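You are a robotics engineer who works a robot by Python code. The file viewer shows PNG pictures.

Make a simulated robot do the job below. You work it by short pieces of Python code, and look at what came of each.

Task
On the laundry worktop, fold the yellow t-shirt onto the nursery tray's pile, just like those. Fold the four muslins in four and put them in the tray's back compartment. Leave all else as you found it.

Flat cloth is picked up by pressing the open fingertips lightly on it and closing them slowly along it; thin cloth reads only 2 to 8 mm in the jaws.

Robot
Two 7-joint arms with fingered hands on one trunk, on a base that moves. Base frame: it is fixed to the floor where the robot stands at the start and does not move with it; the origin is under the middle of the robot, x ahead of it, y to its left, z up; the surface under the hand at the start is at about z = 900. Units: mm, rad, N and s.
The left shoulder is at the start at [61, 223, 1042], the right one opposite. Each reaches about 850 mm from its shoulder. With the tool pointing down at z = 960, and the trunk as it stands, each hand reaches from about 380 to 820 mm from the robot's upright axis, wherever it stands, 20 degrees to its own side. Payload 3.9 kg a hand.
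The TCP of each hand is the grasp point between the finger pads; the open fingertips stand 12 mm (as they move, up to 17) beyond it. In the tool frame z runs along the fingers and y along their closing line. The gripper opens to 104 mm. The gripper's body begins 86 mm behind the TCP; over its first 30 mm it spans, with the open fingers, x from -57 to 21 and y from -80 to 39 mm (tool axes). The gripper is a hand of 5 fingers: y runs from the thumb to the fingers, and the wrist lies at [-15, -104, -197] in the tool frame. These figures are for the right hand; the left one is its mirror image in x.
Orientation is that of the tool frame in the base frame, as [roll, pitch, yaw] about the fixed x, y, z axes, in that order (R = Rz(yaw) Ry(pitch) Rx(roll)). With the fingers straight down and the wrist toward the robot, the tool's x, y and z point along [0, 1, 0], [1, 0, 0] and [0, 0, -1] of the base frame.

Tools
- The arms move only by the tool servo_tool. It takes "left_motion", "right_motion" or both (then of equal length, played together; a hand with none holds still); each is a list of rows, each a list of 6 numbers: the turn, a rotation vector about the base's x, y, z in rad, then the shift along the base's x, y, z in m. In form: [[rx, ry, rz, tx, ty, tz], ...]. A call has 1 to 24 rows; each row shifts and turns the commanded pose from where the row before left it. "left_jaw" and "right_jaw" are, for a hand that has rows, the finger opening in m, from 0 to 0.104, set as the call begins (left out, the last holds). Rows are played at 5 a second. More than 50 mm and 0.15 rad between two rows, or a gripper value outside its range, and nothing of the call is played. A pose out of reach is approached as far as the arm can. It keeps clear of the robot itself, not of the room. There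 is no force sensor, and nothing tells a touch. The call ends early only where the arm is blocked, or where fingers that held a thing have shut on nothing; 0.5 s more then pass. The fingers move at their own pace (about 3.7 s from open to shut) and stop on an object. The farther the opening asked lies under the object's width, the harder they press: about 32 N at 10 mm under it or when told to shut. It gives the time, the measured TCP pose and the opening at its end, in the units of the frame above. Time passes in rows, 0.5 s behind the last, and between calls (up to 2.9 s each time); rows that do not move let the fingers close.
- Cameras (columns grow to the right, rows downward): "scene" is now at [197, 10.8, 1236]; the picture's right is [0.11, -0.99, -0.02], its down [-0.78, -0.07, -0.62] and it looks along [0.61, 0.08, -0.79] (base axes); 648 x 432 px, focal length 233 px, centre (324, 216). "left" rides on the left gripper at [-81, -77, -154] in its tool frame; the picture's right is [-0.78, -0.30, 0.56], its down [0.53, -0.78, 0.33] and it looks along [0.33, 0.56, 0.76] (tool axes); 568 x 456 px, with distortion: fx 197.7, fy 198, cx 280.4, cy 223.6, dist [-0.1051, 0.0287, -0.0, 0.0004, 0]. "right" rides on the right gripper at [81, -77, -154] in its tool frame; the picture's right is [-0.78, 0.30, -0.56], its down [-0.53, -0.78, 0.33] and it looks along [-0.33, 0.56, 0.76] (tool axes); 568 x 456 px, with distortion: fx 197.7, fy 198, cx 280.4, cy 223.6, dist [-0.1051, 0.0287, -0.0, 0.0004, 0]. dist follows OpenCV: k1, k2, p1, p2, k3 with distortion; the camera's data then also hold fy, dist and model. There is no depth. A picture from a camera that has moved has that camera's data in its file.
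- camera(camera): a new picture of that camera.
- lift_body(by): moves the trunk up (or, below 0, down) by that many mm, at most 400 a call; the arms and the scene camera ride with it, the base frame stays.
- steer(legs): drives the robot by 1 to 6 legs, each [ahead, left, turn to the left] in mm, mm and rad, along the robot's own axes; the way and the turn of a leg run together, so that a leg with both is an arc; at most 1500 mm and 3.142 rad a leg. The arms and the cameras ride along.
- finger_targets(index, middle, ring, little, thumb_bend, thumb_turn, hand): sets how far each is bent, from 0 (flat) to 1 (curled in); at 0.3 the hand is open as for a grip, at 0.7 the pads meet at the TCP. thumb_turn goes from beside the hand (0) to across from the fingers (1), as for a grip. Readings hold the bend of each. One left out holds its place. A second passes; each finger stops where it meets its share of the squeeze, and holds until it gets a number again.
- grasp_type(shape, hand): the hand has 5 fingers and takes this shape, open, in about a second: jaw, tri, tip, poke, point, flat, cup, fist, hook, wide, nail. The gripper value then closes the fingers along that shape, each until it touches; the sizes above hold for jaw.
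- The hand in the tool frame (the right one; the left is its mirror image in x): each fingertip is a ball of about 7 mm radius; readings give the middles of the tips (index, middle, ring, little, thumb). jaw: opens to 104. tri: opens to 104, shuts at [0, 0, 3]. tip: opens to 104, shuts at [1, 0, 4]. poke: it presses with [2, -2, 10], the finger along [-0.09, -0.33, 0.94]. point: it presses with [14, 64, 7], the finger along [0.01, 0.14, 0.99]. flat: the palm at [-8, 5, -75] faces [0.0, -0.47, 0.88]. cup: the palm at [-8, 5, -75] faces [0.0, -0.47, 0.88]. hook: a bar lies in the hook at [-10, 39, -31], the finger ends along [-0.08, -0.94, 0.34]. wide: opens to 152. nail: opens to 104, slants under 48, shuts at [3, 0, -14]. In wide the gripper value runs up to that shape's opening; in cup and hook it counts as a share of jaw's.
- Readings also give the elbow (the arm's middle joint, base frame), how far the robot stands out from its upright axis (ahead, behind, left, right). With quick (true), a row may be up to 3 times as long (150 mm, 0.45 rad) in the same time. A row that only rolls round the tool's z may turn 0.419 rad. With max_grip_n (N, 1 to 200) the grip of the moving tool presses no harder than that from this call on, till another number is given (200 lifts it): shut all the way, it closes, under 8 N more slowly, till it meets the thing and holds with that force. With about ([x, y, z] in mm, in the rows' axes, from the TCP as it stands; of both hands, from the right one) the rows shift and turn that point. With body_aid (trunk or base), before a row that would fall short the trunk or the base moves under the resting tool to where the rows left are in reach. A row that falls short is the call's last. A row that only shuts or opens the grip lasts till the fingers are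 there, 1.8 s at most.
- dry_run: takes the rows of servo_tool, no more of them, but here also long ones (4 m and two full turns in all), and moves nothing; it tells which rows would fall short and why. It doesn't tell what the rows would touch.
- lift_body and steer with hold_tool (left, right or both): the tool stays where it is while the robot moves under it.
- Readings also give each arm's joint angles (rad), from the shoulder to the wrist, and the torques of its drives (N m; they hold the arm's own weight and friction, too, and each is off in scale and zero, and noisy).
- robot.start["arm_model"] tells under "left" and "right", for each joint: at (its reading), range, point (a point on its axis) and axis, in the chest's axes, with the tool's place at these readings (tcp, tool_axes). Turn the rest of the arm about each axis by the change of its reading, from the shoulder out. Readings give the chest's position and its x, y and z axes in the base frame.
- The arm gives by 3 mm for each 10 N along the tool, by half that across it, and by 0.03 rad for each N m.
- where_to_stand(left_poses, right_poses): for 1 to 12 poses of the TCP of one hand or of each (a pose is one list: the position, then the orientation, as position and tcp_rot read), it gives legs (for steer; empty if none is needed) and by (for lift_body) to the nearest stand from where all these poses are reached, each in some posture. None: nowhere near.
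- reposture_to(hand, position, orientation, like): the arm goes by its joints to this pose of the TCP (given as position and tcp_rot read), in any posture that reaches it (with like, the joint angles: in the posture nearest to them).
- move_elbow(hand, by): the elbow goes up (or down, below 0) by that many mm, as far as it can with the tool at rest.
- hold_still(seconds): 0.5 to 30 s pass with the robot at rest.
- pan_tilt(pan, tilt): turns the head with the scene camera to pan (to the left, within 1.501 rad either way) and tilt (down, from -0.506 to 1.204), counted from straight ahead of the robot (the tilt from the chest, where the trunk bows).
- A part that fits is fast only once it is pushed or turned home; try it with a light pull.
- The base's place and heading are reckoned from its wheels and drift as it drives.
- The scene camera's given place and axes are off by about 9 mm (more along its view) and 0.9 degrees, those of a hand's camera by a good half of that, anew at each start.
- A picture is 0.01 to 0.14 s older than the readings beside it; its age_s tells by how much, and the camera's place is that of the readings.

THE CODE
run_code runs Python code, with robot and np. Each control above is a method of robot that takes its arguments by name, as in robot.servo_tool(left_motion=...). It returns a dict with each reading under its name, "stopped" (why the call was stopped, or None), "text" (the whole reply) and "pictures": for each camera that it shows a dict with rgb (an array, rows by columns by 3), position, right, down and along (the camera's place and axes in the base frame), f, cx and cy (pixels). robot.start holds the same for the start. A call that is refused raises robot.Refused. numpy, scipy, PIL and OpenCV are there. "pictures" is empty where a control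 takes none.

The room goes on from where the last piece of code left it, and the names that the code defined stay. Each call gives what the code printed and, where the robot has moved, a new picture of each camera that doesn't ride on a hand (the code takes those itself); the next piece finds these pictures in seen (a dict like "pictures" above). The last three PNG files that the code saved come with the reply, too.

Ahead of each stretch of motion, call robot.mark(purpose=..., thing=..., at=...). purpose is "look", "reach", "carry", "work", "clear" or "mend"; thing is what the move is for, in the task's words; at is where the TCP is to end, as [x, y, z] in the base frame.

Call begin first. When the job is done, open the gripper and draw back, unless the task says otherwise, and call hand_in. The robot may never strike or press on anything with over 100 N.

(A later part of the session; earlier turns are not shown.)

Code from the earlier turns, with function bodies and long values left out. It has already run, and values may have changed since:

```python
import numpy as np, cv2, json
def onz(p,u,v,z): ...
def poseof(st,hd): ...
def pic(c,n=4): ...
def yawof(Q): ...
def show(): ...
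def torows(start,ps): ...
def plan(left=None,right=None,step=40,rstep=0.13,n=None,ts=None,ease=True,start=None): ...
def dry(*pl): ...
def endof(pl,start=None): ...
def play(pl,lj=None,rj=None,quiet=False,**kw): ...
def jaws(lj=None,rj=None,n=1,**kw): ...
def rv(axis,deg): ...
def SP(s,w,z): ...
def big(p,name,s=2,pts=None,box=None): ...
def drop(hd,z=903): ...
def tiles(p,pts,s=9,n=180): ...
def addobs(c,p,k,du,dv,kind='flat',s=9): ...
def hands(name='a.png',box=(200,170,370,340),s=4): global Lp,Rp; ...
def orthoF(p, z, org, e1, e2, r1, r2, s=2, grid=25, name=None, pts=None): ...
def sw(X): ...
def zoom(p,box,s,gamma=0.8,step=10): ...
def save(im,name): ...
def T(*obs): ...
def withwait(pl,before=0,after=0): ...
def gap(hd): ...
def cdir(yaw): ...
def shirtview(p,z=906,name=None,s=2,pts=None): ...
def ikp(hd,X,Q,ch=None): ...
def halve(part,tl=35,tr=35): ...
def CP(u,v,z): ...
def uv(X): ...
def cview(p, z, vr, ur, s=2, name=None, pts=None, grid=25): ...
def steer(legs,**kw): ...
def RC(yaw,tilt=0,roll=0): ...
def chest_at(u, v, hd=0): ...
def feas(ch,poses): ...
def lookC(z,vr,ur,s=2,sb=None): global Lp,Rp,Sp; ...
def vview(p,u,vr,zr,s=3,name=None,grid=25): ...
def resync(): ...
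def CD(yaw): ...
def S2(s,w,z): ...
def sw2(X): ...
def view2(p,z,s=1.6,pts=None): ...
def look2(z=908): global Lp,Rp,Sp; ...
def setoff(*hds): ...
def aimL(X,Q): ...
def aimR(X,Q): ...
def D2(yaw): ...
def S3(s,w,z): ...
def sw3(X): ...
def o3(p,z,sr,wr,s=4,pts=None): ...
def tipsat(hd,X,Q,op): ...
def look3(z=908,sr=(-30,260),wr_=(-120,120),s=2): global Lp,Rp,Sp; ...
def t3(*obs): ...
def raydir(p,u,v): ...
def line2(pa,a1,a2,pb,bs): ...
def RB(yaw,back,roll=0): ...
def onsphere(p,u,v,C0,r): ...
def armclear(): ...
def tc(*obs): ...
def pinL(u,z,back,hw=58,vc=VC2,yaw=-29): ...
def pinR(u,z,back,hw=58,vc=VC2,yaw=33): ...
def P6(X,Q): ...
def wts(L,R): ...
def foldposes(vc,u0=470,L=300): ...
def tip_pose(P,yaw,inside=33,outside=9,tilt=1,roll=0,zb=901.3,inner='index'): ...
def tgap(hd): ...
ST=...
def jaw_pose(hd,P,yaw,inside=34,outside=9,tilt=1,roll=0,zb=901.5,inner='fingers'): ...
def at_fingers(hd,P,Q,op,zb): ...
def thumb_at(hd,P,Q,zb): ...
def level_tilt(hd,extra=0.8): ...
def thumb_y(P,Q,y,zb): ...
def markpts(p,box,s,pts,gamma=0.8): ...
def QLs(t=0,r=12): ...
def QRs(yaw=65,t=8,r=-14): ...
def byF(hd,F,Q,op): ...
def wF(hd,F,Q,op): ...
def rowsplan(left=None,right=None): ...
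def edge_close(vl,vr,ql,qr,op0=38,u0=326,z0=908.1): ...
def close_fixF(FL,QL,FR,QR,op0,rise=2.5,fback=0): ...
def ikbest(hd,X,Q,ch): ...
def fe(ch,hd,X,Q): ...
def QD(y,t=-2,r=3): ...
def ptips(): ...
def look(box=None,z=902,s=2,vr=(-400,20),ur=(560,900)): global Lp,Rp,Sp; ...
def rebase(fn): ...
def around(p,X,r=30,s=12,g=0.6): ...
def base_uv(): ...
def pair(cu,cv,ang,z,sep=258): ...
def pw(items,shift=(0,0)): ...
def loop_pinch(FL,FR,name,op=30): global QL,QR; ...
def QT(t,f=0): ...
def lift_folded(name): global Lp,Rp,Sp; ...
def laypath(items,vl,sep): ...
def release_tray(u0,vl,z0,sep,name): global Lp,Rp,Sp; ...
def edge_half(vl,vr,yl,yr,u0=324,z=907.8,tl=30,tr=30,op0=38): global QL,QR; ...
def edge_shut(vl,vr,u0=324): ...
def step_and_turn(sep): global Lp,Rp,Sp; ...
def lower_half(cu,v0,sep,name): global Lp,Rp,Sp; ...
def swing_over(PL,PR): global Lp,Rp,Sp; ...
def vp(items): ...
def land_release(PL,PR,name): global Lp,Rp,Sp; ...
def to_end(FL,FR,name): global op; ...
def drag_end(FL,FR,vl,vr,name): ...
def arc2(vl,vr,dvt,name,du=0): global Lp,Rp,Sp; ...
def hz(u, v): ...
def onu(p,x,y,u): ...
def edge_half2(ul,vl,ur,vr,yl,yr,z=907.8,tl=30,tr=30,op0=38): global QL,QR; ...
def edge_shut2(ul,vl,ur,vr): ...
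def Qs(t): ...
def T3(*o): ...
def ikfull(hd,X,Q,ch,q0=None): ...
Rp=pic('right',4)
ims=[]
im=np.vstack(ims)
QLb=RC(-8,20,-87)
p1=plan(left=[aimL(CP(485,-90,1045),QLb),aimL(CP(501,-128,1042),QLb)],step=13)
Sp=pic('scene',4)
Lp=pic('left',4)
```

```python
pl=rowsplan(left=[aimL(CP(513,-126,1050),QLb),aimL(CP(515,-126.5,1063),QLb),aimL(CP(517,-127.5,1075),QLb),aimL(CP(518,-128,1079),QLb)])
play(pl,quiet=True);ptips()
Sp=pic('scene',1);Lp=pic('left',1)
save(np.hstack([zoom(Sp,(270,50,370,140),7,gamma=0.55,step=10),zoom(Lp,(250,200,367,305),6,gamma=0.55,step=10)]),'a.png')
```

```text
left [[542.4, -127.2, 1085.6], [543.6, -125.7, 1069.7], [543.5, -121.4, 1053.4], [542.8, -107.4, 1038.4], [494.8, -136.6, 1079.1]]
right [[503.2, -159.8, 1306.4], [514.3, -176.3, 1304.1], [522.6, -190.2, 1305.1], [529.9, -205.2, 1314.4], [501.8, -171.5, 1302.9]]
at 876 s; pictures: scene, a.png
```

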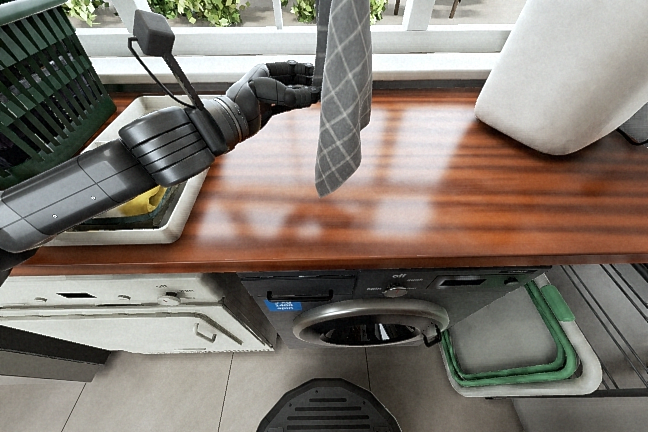

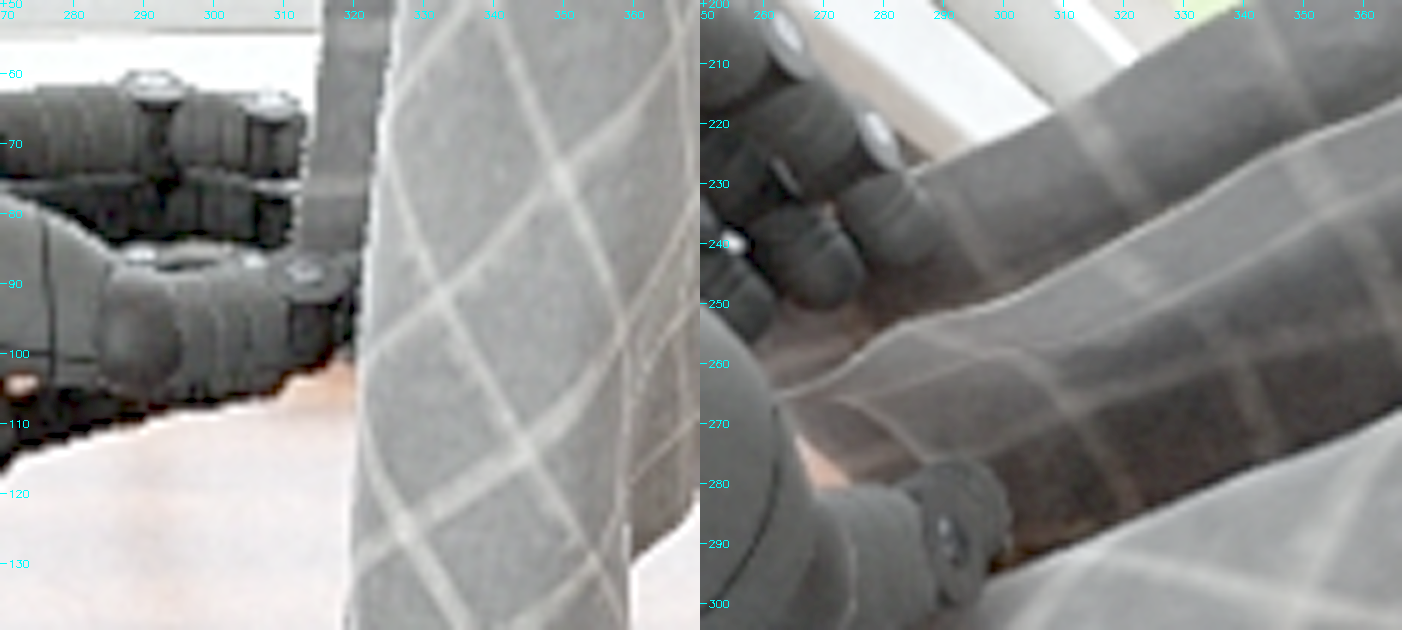

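```python
play(withwait(rowsplan(left=[aimL(CP(519.5,-131,1079),QLb),aimL(CP(521,-133,1079),QLb)]),after=5),lj=0,max_grip_n=14);print(gap('left'),gap('right'));ptips()
Sp=pic('scene',1);Lp=pic('left',1)
save(np.hstack([zoom(Sp,(270,50,370,140),7,gamma=0.55,step=10),zoom(Lp,(250,200,367,305),6,gamma=0.55,step=10)]),'a.png')
```

```text
left pos [ 537.9   20.2 1079.6] err [-9.5  7.2  0.5] rot err [ 0.3 -0.5  1.4] yaw 30 w 0.0 tipz [1078.5 1060.3 1046.2 1030.4 1072.9] q [ 1.52  0.8  -1.17  2.09  0.4  -0.62  2.57]
right pos [ 532.6  -19.7 1307.6] err [-9.6  6.3  0.5] rot err [ 0.5 -1.2  0.1] yaw 56 w 0.0 tipz [1299.3 1297.  1298.  1307.4 1295.8] q [ 2.29  0.45 -1.04  1.3   1.6  -1.28  0.37]
clock 877.9 stopped None
[13.6 10. ] [9.1 6.4]
left [[527.7, -136.8, 1085.5], [524.4, -136.4, 1067.3], [521.5, -132.5, 1053.2], [520.8, -118.2, 1037.4], [514.4, -139.0, 1079.9]]
right [[503.4, -159.9, 1306.3], [514.5, -176.4, 1304.0], [522.8, -190.3, 1305.0], [530.0, -205.3, 1314.4], [502.0, -171.6, 1302.8]]
at 878 s; pictures: scene, a.png
```

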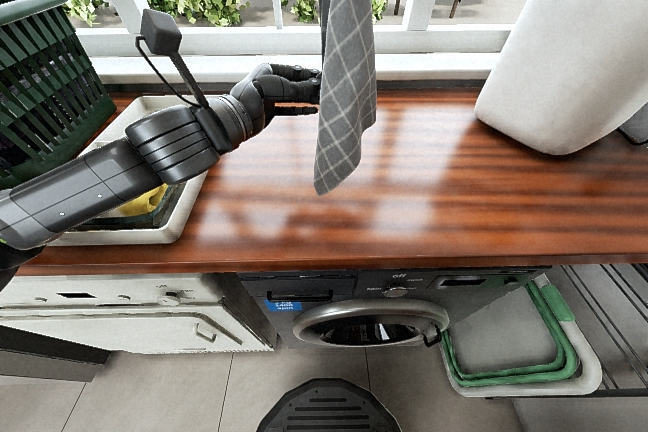

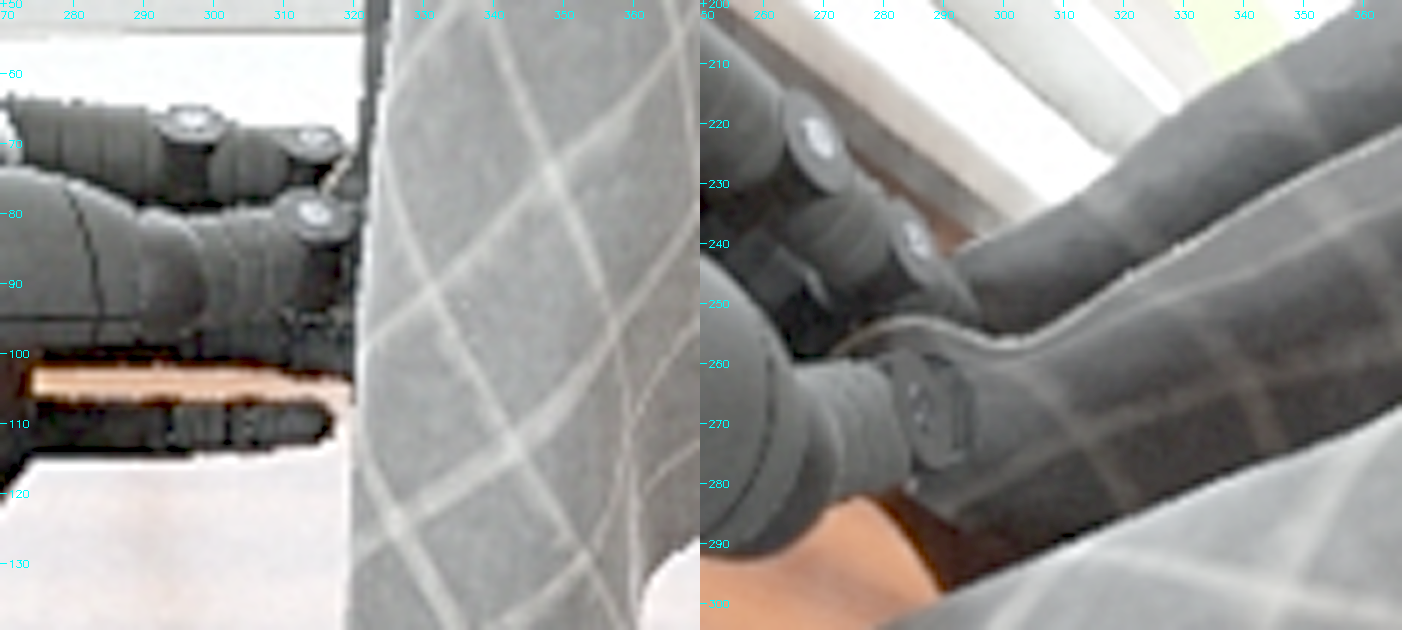

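```python
Lw=[aimL(CP(492,-52,1150),RC(-8,20,-56)),aimL(CP(452,-36,1206),RC(-8,20,-26)),aimL(CP(414,-48,1218),RC(-4,20,0))]
Rw=[aimR(CP(518,-198,1308),RC(43,27,6)),aimR(CP(540,-236,1282),RC(45,24,4)),aimR(CP(560,-256,1218),RC(47,20,0))]
for l,r_ in zip(Lw,Rw): print(np.linalg.norm(l[0]-r_[0]).round())
pl=plan(left=Lw,right=Rw,step=20,rstep=0.11)
if dry(pl):
    robot.mark(purpose='mend',thing='grey muslin',at=CP(487,-152,1218).tolist())
    play(withwait(pl,after=2));setoff();print(gap('left'),gap('right'))
    Sp=pic('scene',2);Lp=pic('left',2);Rp=pic('right',2)
    save(np.hstack([zoom(Lp,(0,0,568,456),1.5,step=50),zoom(Rp,(0,0,568,456),1.5,step=50)]),'b.png')
```

```text
215.0
230.0
253.0
DRY 18 rows: every row is in reach
left pos [ 410.9   71.4 1218.1] err [-9.8  7.3 -0. ] rot err [ 0.4 -1.3 -0.6] yaw 12 w 0.0 tipz [1208.5 1207.3 1210.5 1222.7 1206.1] q [ 2.71  0.64 -1.53  1.88  1.53 -1.52  1.2 ]
right pos [ 609.5  -86.7 1217.3] err [-9.2  6.6  0.2] rot err [ 0.6 -1.   0.2] yaw 64 w 0.0 tipz [1207.3 1207.5 1210.5 1222.  1205.9] q [ 2.13  0.57 -1.04  1.24  1.69 -1.33 -0.02]
clock 883.6 stopped None
OFF {'left': array([ 9.8, -7.3,  0. ]), 'right': array([ 9.2, -6.6, -0.2])}
[12.3  4.9] [9.1 6.4]
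at 884 s; pictures: scene, b.png
```

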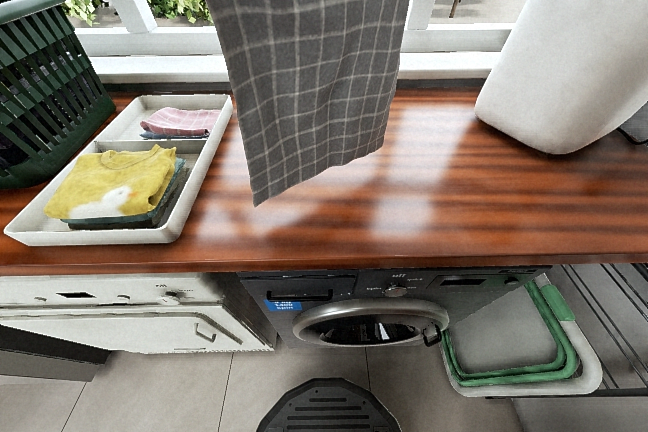

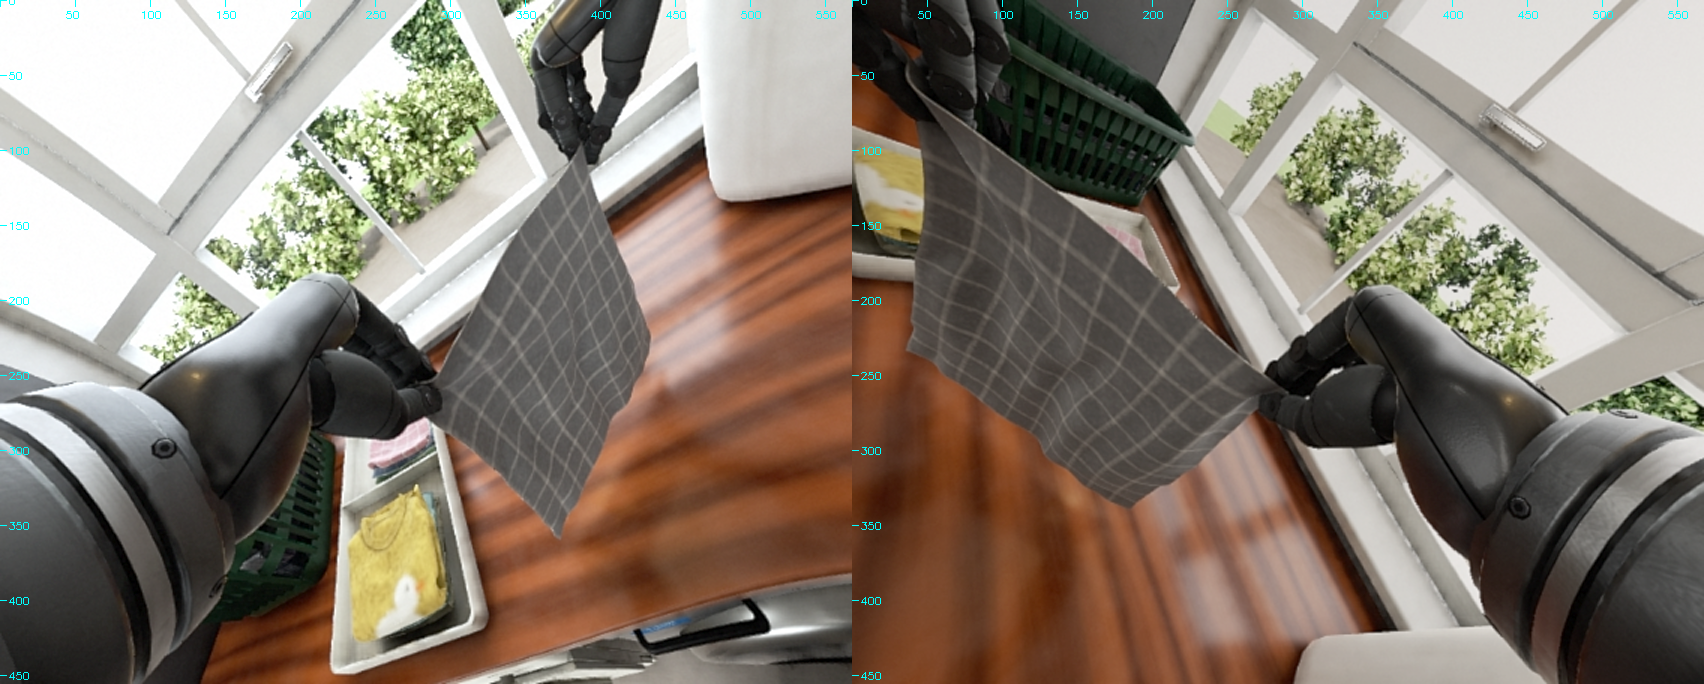

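```python
print(tc((Sp,254,207),(Lp,373,359)),base_uv())
sep=254
pl=plan(**pw([(487,-152,62,1216,sep,12,20,48,20),(487,-154,90,1211,sep,26,20,48,20)]),step=18)
if dry(pl):
    robot.mark(purpose='work',thing='grey muslin',at=CP(487,-154,1211).tolist())
    play(withwait(pl,after=2));setoff();print(gap('left'),gap('right'),uv(poseof(ST,'left')[0]),uv(poseof(ST,'right')[0]))
    Sp=pic('scene');Lp=pic('left');Rp=pic('right')
    save(np.hstack([zoom(Lp,(0,0,568,456),1.5,step=50),zoom(Rp,(0,0,568,456),1.5,step=50)]),'b.png')
```

```text
([391.0, -22.0, 942.0], array([0.4, 0.4])) [ -56.51928145 -141.1606915 ]
DRY 9 rows: every row is in reach
left pos [ 389.7  -45.4 1211.2] err [-9.   7.3  0.2] rot err [ 1.5 -1.1 -0.4] yaw 42 w 0.0 tipz [1201.6 1200.9 1203.7 1216.  1199.2] q [ 2.84  0.08 -1.58  1.62  1.65 -1.95  1.77]
right pos [ 631.6   26.5 1211.5] err [-10.1   6.3   0.7] rot err [ 0.6 -1.3  0.2] yaw 65 w 0.0 tipz [1201.5 1201.7 1204.9 1216.4 1200.1] q [ 2.14  0.26 -1.08  0.92  1.61 -1.24 -0.09]
clock 886.4 stopped None
OFF {'left': array([ 9. , -7.3, -0.2]), 'right': array([10.1, -6.3, -0.7])}
[12.3  3.8] [9.1 6.4] [ 361. -154. 1211.] [ 613. -154. 1212.]
at 887 s; pictures: scene, b.png
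```

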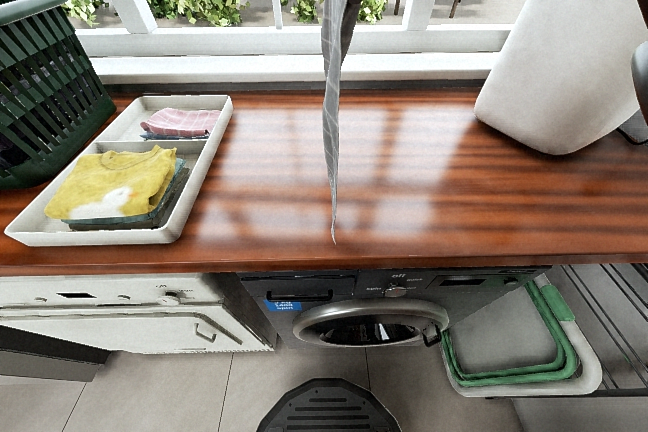

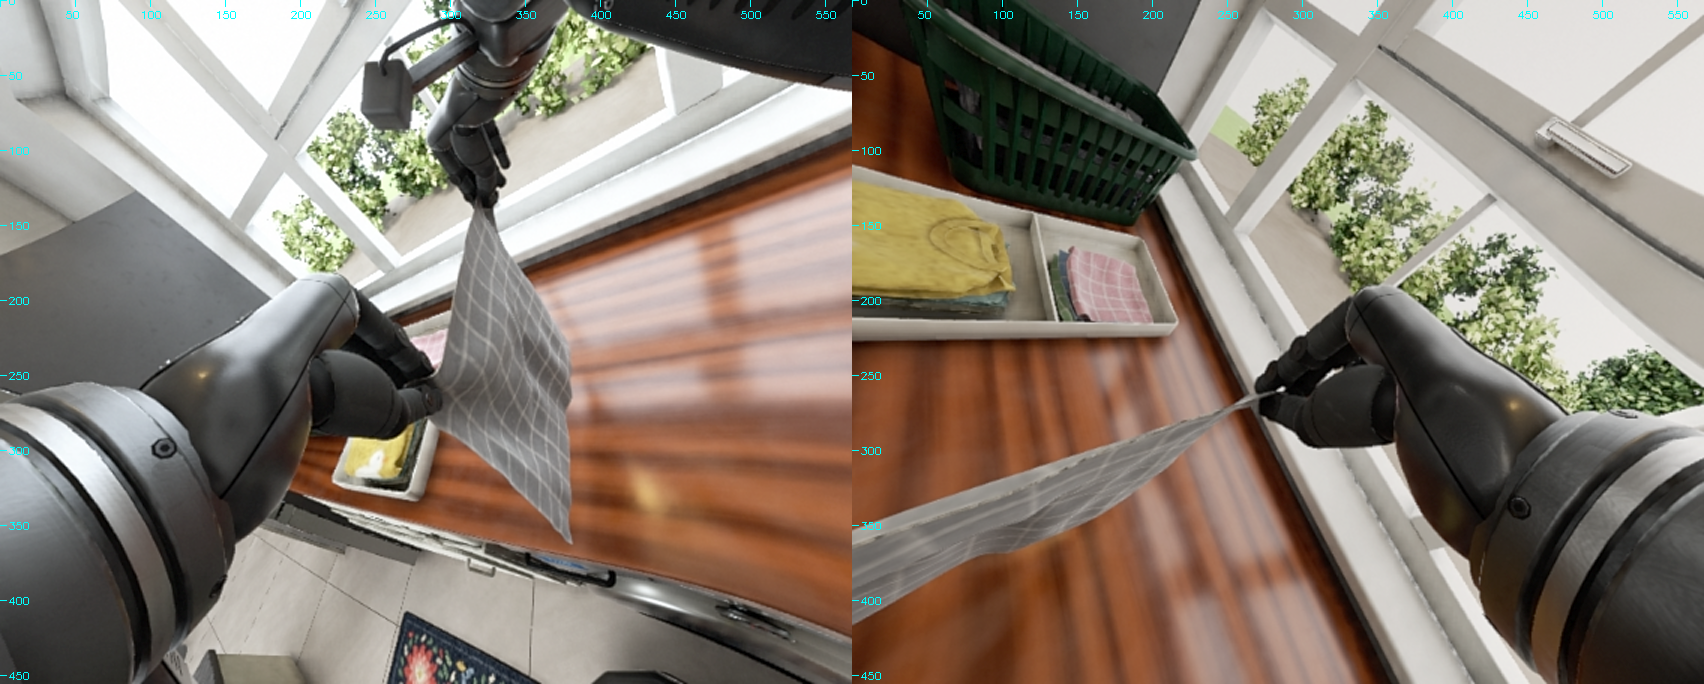

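```python
print(tc((Sp,334,243),(Lp,381,362)))
sep=257
lower_half(494,-154,sep,'grey muslin')
```

```text
([328.0, -152.0, 931.0], array([2.3, 2.3]))
DRY 13 rows: every row is in reach
left pos [ 345.1  123.  1050.7] err [-9.2  9.2 -1.1] rot err [ 1.3 -1.  -0.6] yaw 52 w 0.0 tipz [1039.7 1040.5 1043.2 1055.8 1039.3] q [ 2.65  0.59 -1.77  2.25  1.61 -1.85  2.08]
right pos [ 591.4  196.  1051.9] err [-10.5   8.3   0.6] rot err [ 0.7 -0.9  0.3] yaw 66 w 0.0 tipz [1041.4 1041.8 1045.2 1056.9 1040.9] q [ 2.05 -0.07 -1.47  0.81  1.66 -0.92  0.06]
clock 890.5 stopped None
[12.1  3.6] [9.1 6.4] [ 366.   20. 1051.] [ 623.   20. 1052.]
at 891 s; pictures: scene, b.png, c.png
```

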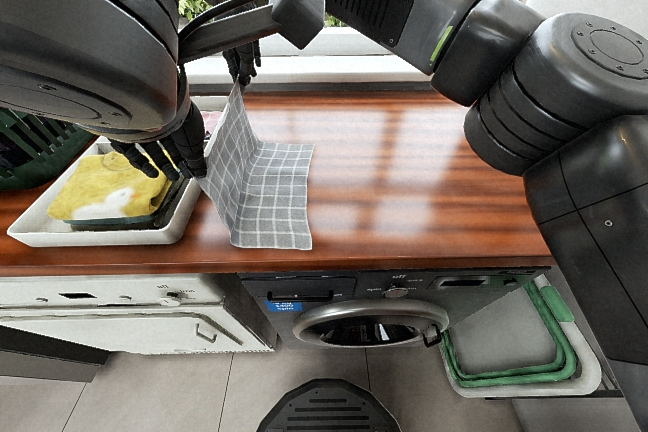

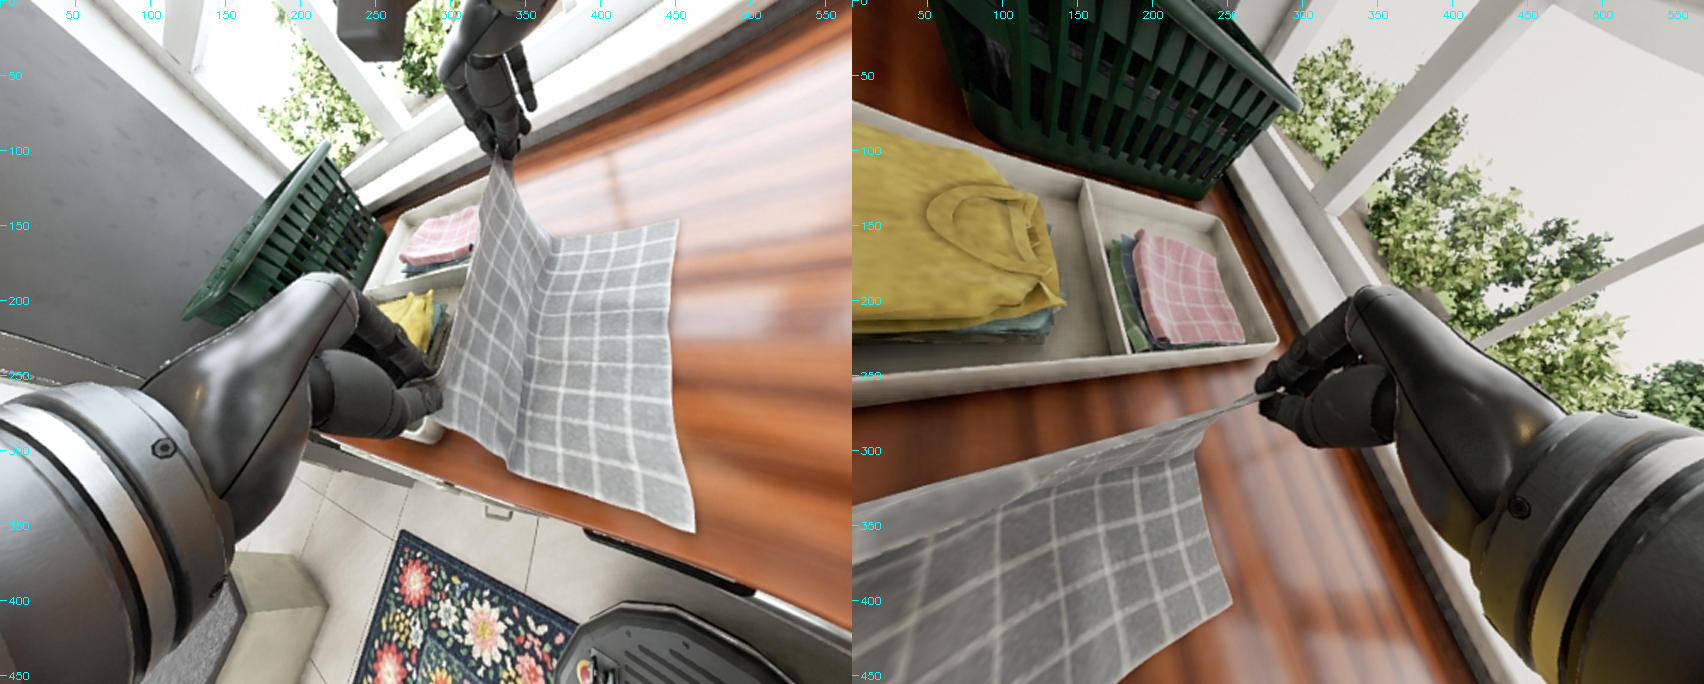

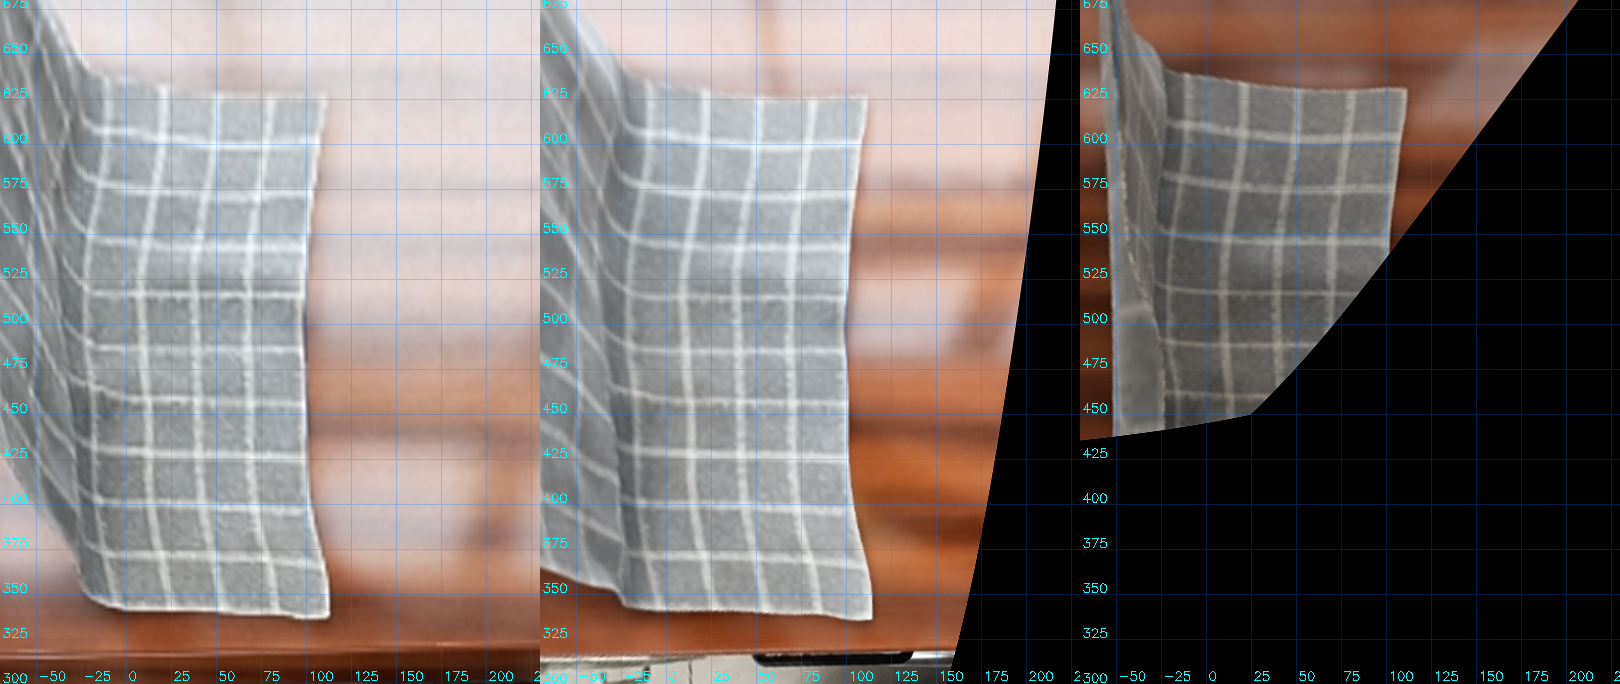

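```python
L=[];R=[]
for dv,dz,f,du in [(0,130,0,6),(-27,117,.15,5),(-62,98,.4,4),(-100,62,.7,2),(-121,30,.9,0)]:
    L.append(aimL(CP(354+du,36+dv,903+dz),RC(36+7*f,10+10*f)));R.append(aimR(CP(611+du,36-7*f+dv,903+dz),RC(50+14*f,14+6*f)))
pl=plan(left=L,right=R,step=22)
if dry(pl):
    robot.mark(purpose='work',thing='grey muslin',at=CP(483,-95,920).tolist())
    play(pl);setoff();print(gap('left'),gap('right'),uv(poseof(ST,'left')[0]),uv(poseof(ST,'right')[0]))
    Sp=pic('scene');Lp=pic('left');Rp=pic('right')
    save(np.hstack([zoom(Lp,(140,20,460,340),2.5,step=20),zoom(Rp,(20,130,340,450),2.5,step=20)]),'b.png')
    save(np.hstack([cview(p,904,(-230,70),(300,680),s=1.8) for p in (Sp,Lp,Rp)]),'c.png')
```

```text
DRY 11 rows: every row is in reach
left pos [363.4  19.2 933.1] err [-9.1  7.4  0.3] rot err [ 1.3 -0.7 -0.7] yaw 58 w 0.0 tipz [923.3 922.7 925.5 937.8 921. ] q [ 2.54 -0.02 -1.95  2.17  1.64 -1.79  2.69]
right pos [610.9  86.5 933.2] err [-11.    6.9   0.9] rot err [ 1.2 -0.6  0.6] yaw 80 w 0.0 tipz [923.2 923.3 926.3 937.8 921.8] q [ 1.74  0.36 -1.38  1.25  1.75 -0.75 -0.33]
clock 893.6 stopped None
OFF {'left': array([ 9.1, -7.4, -0.3]), 'right': array([11. , -6.9, -0.9])}
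[12.1  3.6] [9.1 6.4] [354. -85. 933.] [610. -91. 933.]
at 894 s; pictures: scene, b.png, c.png
```

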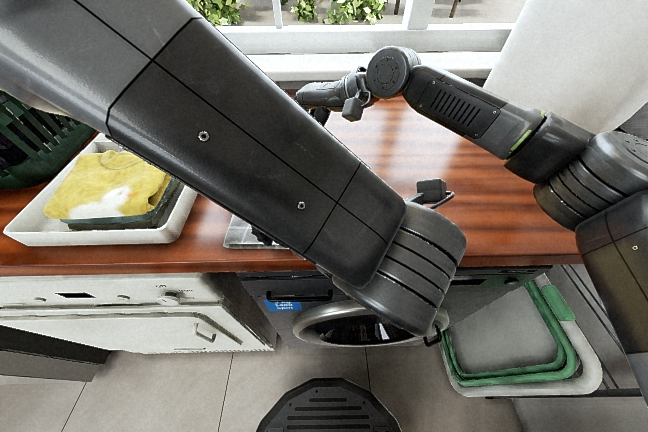

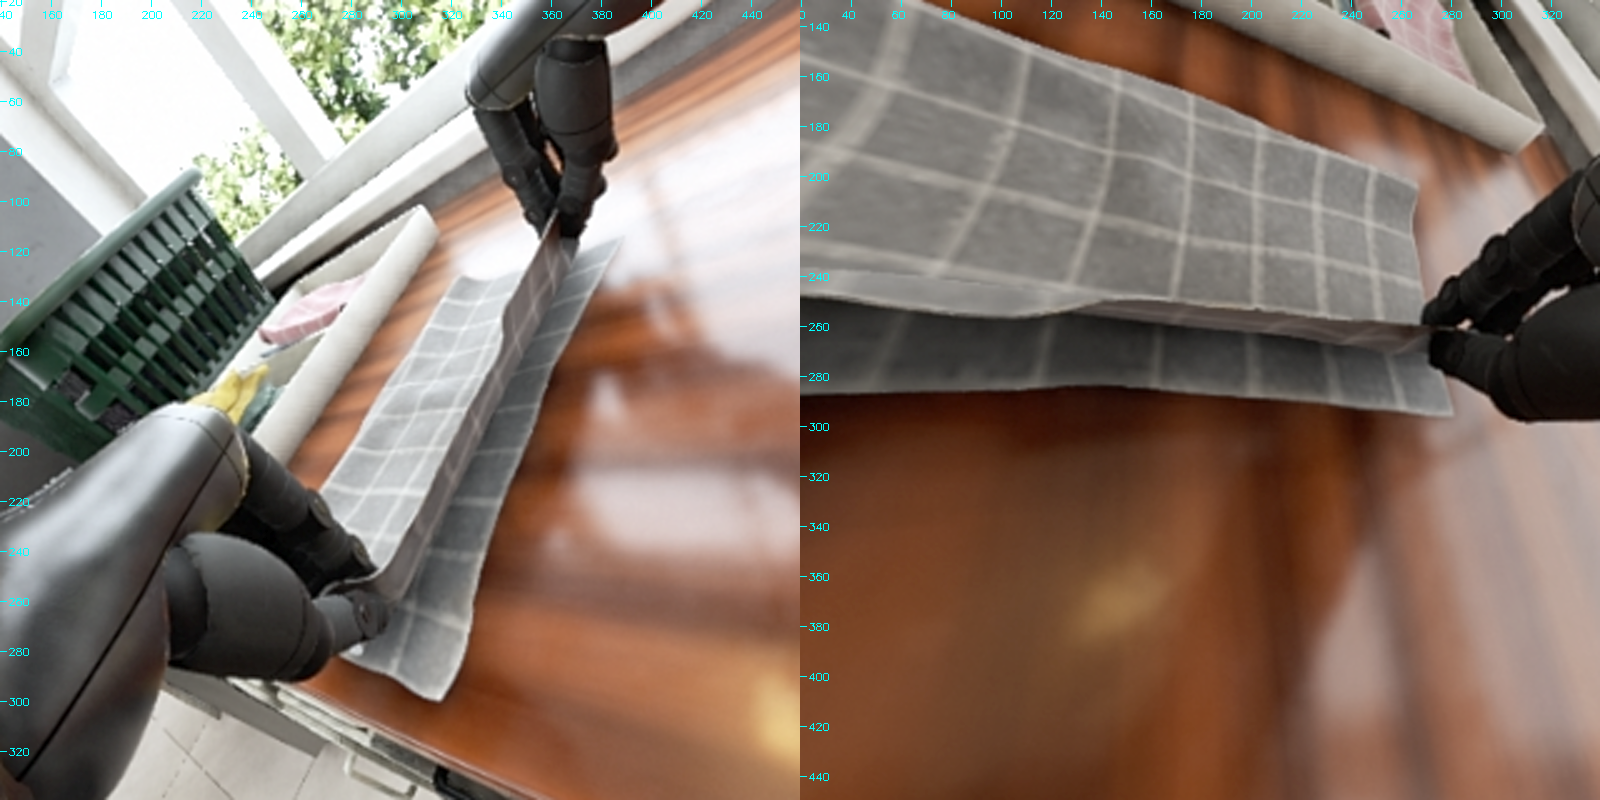

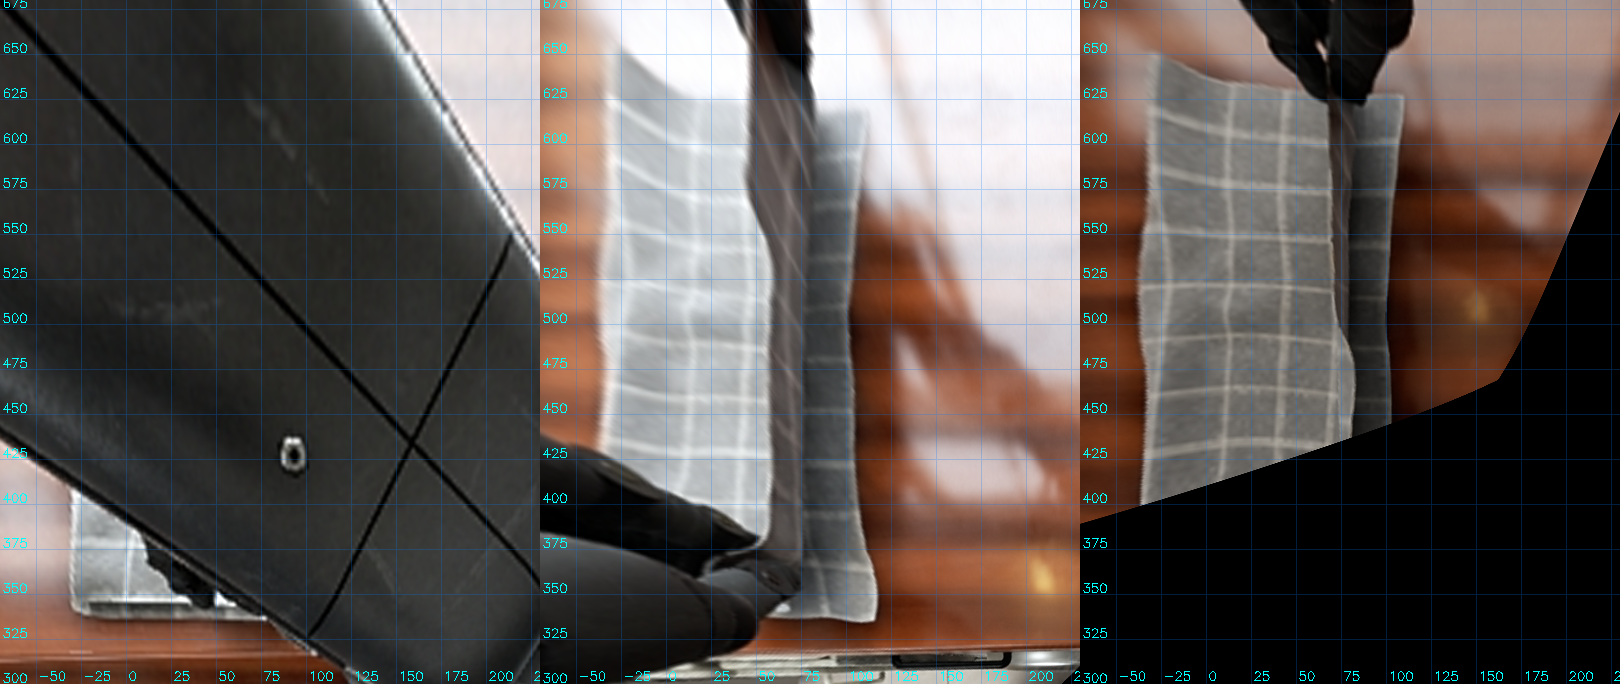

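```python
land_release((353,-93),(611,-96),'grey muslin')
```

```text
DRY 8 rows: every row is in reach
left pos [366.    3.4 999.3] err [-10.3   7.4  -0.4] rot err [ 1.6 -0.4 -0.5] yaw 59 w 31.2 tipz [ 996.4  997.1 1001.2 1013.5  980.5] q [ 2.65 -0.   -1.85  2.07  1.74 -1.87  2.53]
right pos [616.4  72.9 999.6] err [-9.9  5.9  0.5] rot err [ 0.9 -0.6  0.4] yaw 81 w 32.0 tipz [ 997.7  997.2 1001.8 1012.8  981.3] q [ 1.84  0.37 -1.33  1.19  1.85 -0.87 -0.37]
clock 897.2 stopped None
at 897 s; pictures: scene, b.png, c.png
```

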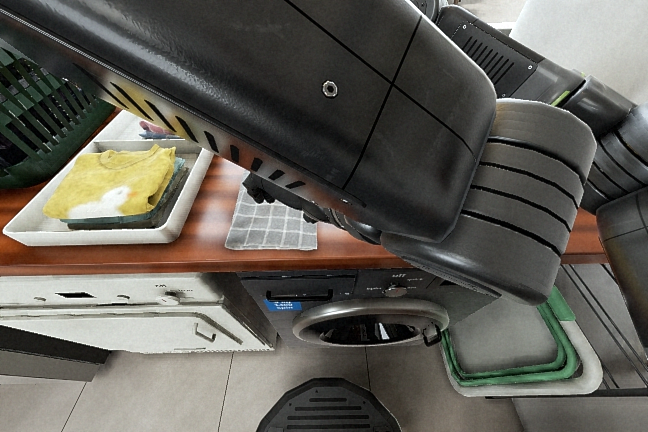

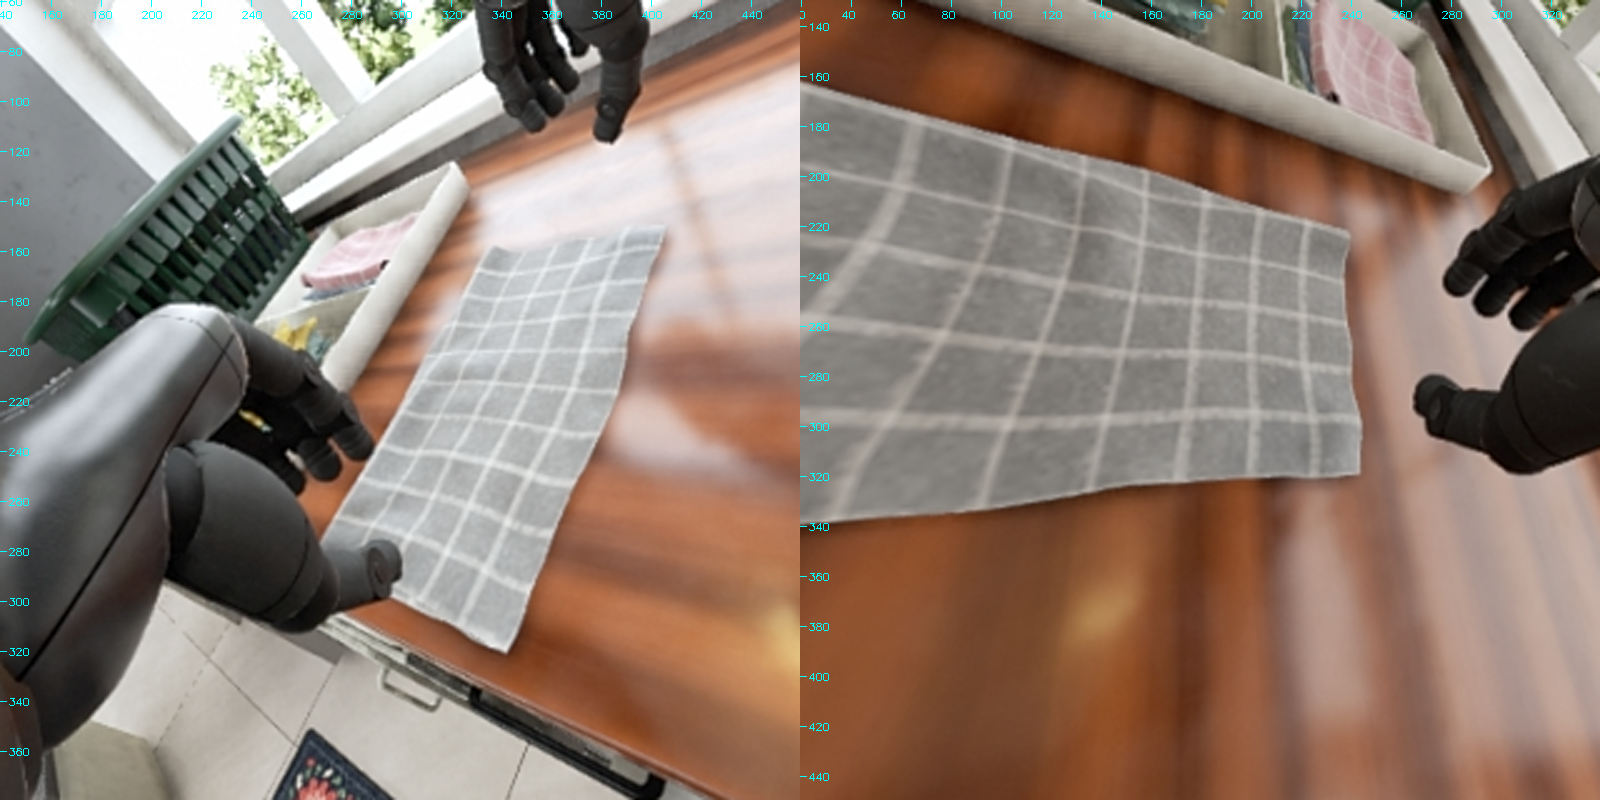

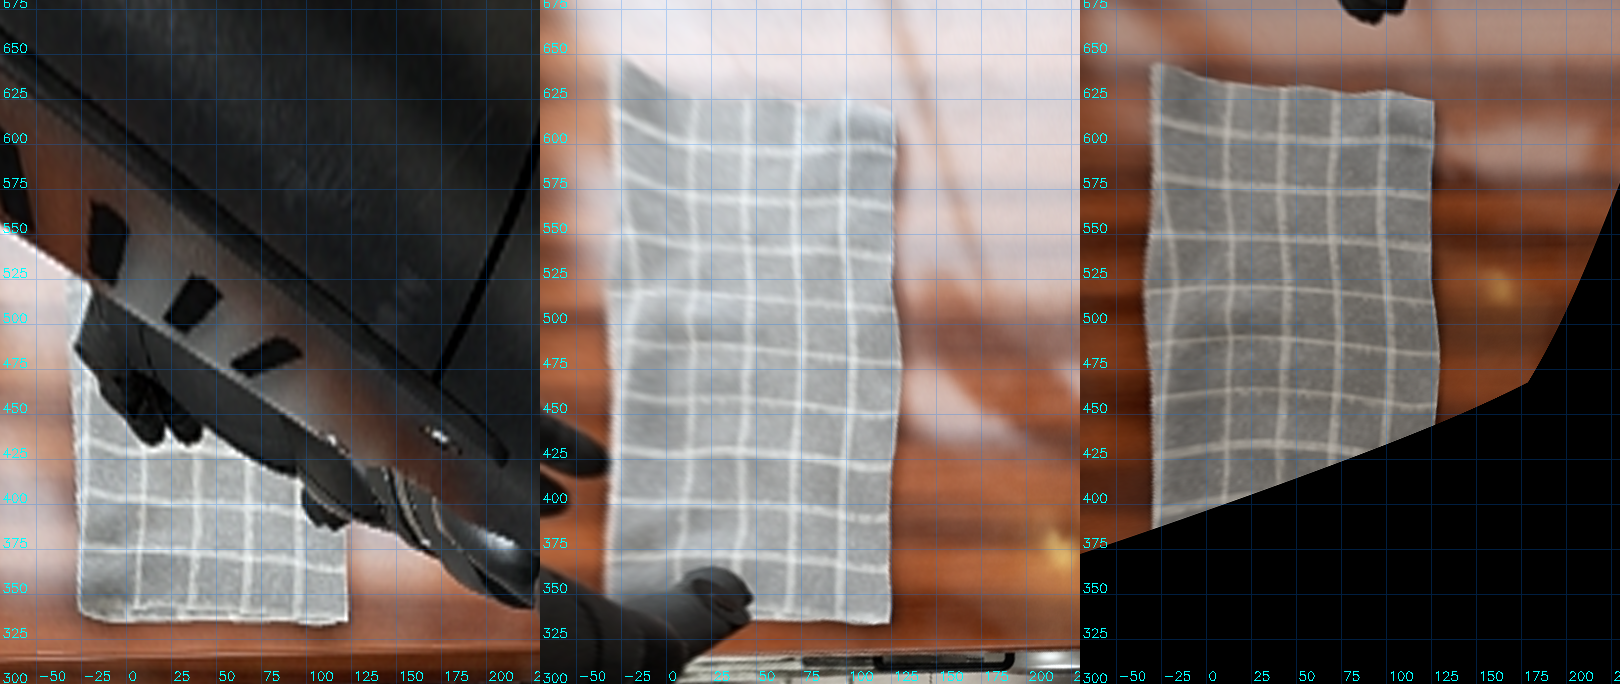

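```python
to_end((359,6),(358,-94),'grey muslin')
```

```text
base [ -14.1   -151.4      0.294] -> [-132.4   -91.7     0.29] None
left pos [246.8  64.1 999.3] err [-11.8  10.   -0.4] rot err [ 1.4 -0.3 -0.4] yaw 59 w 31.2 tipz [ 996.3  997.  1001.1 1013.4  980.6] q [ 2.62  0.   -1.89  2.03  1.7  -1.84  2.49]
right pos [498.6 134.8 999.2] err [-10.3  10.7   0.1] rot err [ 1.1 -0.8  0.2] yaw 81 w 32.0 tipz [ 997.3  996.9 1001.5 1012.5  980.8] q [ 1.81  0.32 -1.31  1.08  1.87 -0.89 -0.46]
clock 899.2 stopped None
OFF {'left': array([ 11.8, -10. ,   0.4]), 'right': array([ 10.3, -10.7,  -0.1])}
[-152.99194001  -50.32013805] [255.  -9. 999.] [516. -12. 999.]
DRY 15 rows: every row is in reach
left pos [319.3 118.  947.1] err [-10.6  11.4  -0.5] rot err [-0.8 -1.4 -0.6] yaw -26 w 36.4 tipz [935.3 935.3 938.9 951.2 937.8] q [ 2.26  0.71 -1.87  1.95  1.64 -0.92  0.55]
right pos [354.7  -8.3 947.4] err [-10.   11.5   0.4] rot err [ 0.9 -0.9  0.5] yaw 59 w 36.8 tipz [935.6 935.6 939.6 952.3 938. ] q [ 2.04  0.7  -1.58  1.95  1.51 -1.12  0.58]
clock 903.3 stopped None
OFF {'left': array([ 10.6, -11.4,   0.5]), 'right': array([ 10. , -11.5,  -0.4])}
left [[354.3, -0.0, 942.3], [365.8, 13.4, 942.3], [377.7, 26.3, 945.9], [389.0, 35.1, 958.2], [319.8, 40.6, 944.8]]
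right [[352.5, -86.9, 942.6], [364.1, -99.5, 942.6], [376.0, -110.5, 946.6], [387.6, -120.0, 959.3], [317.4, -127.2, 945.0]]
at 903 s; pictures: scene, b.png, c.png
```

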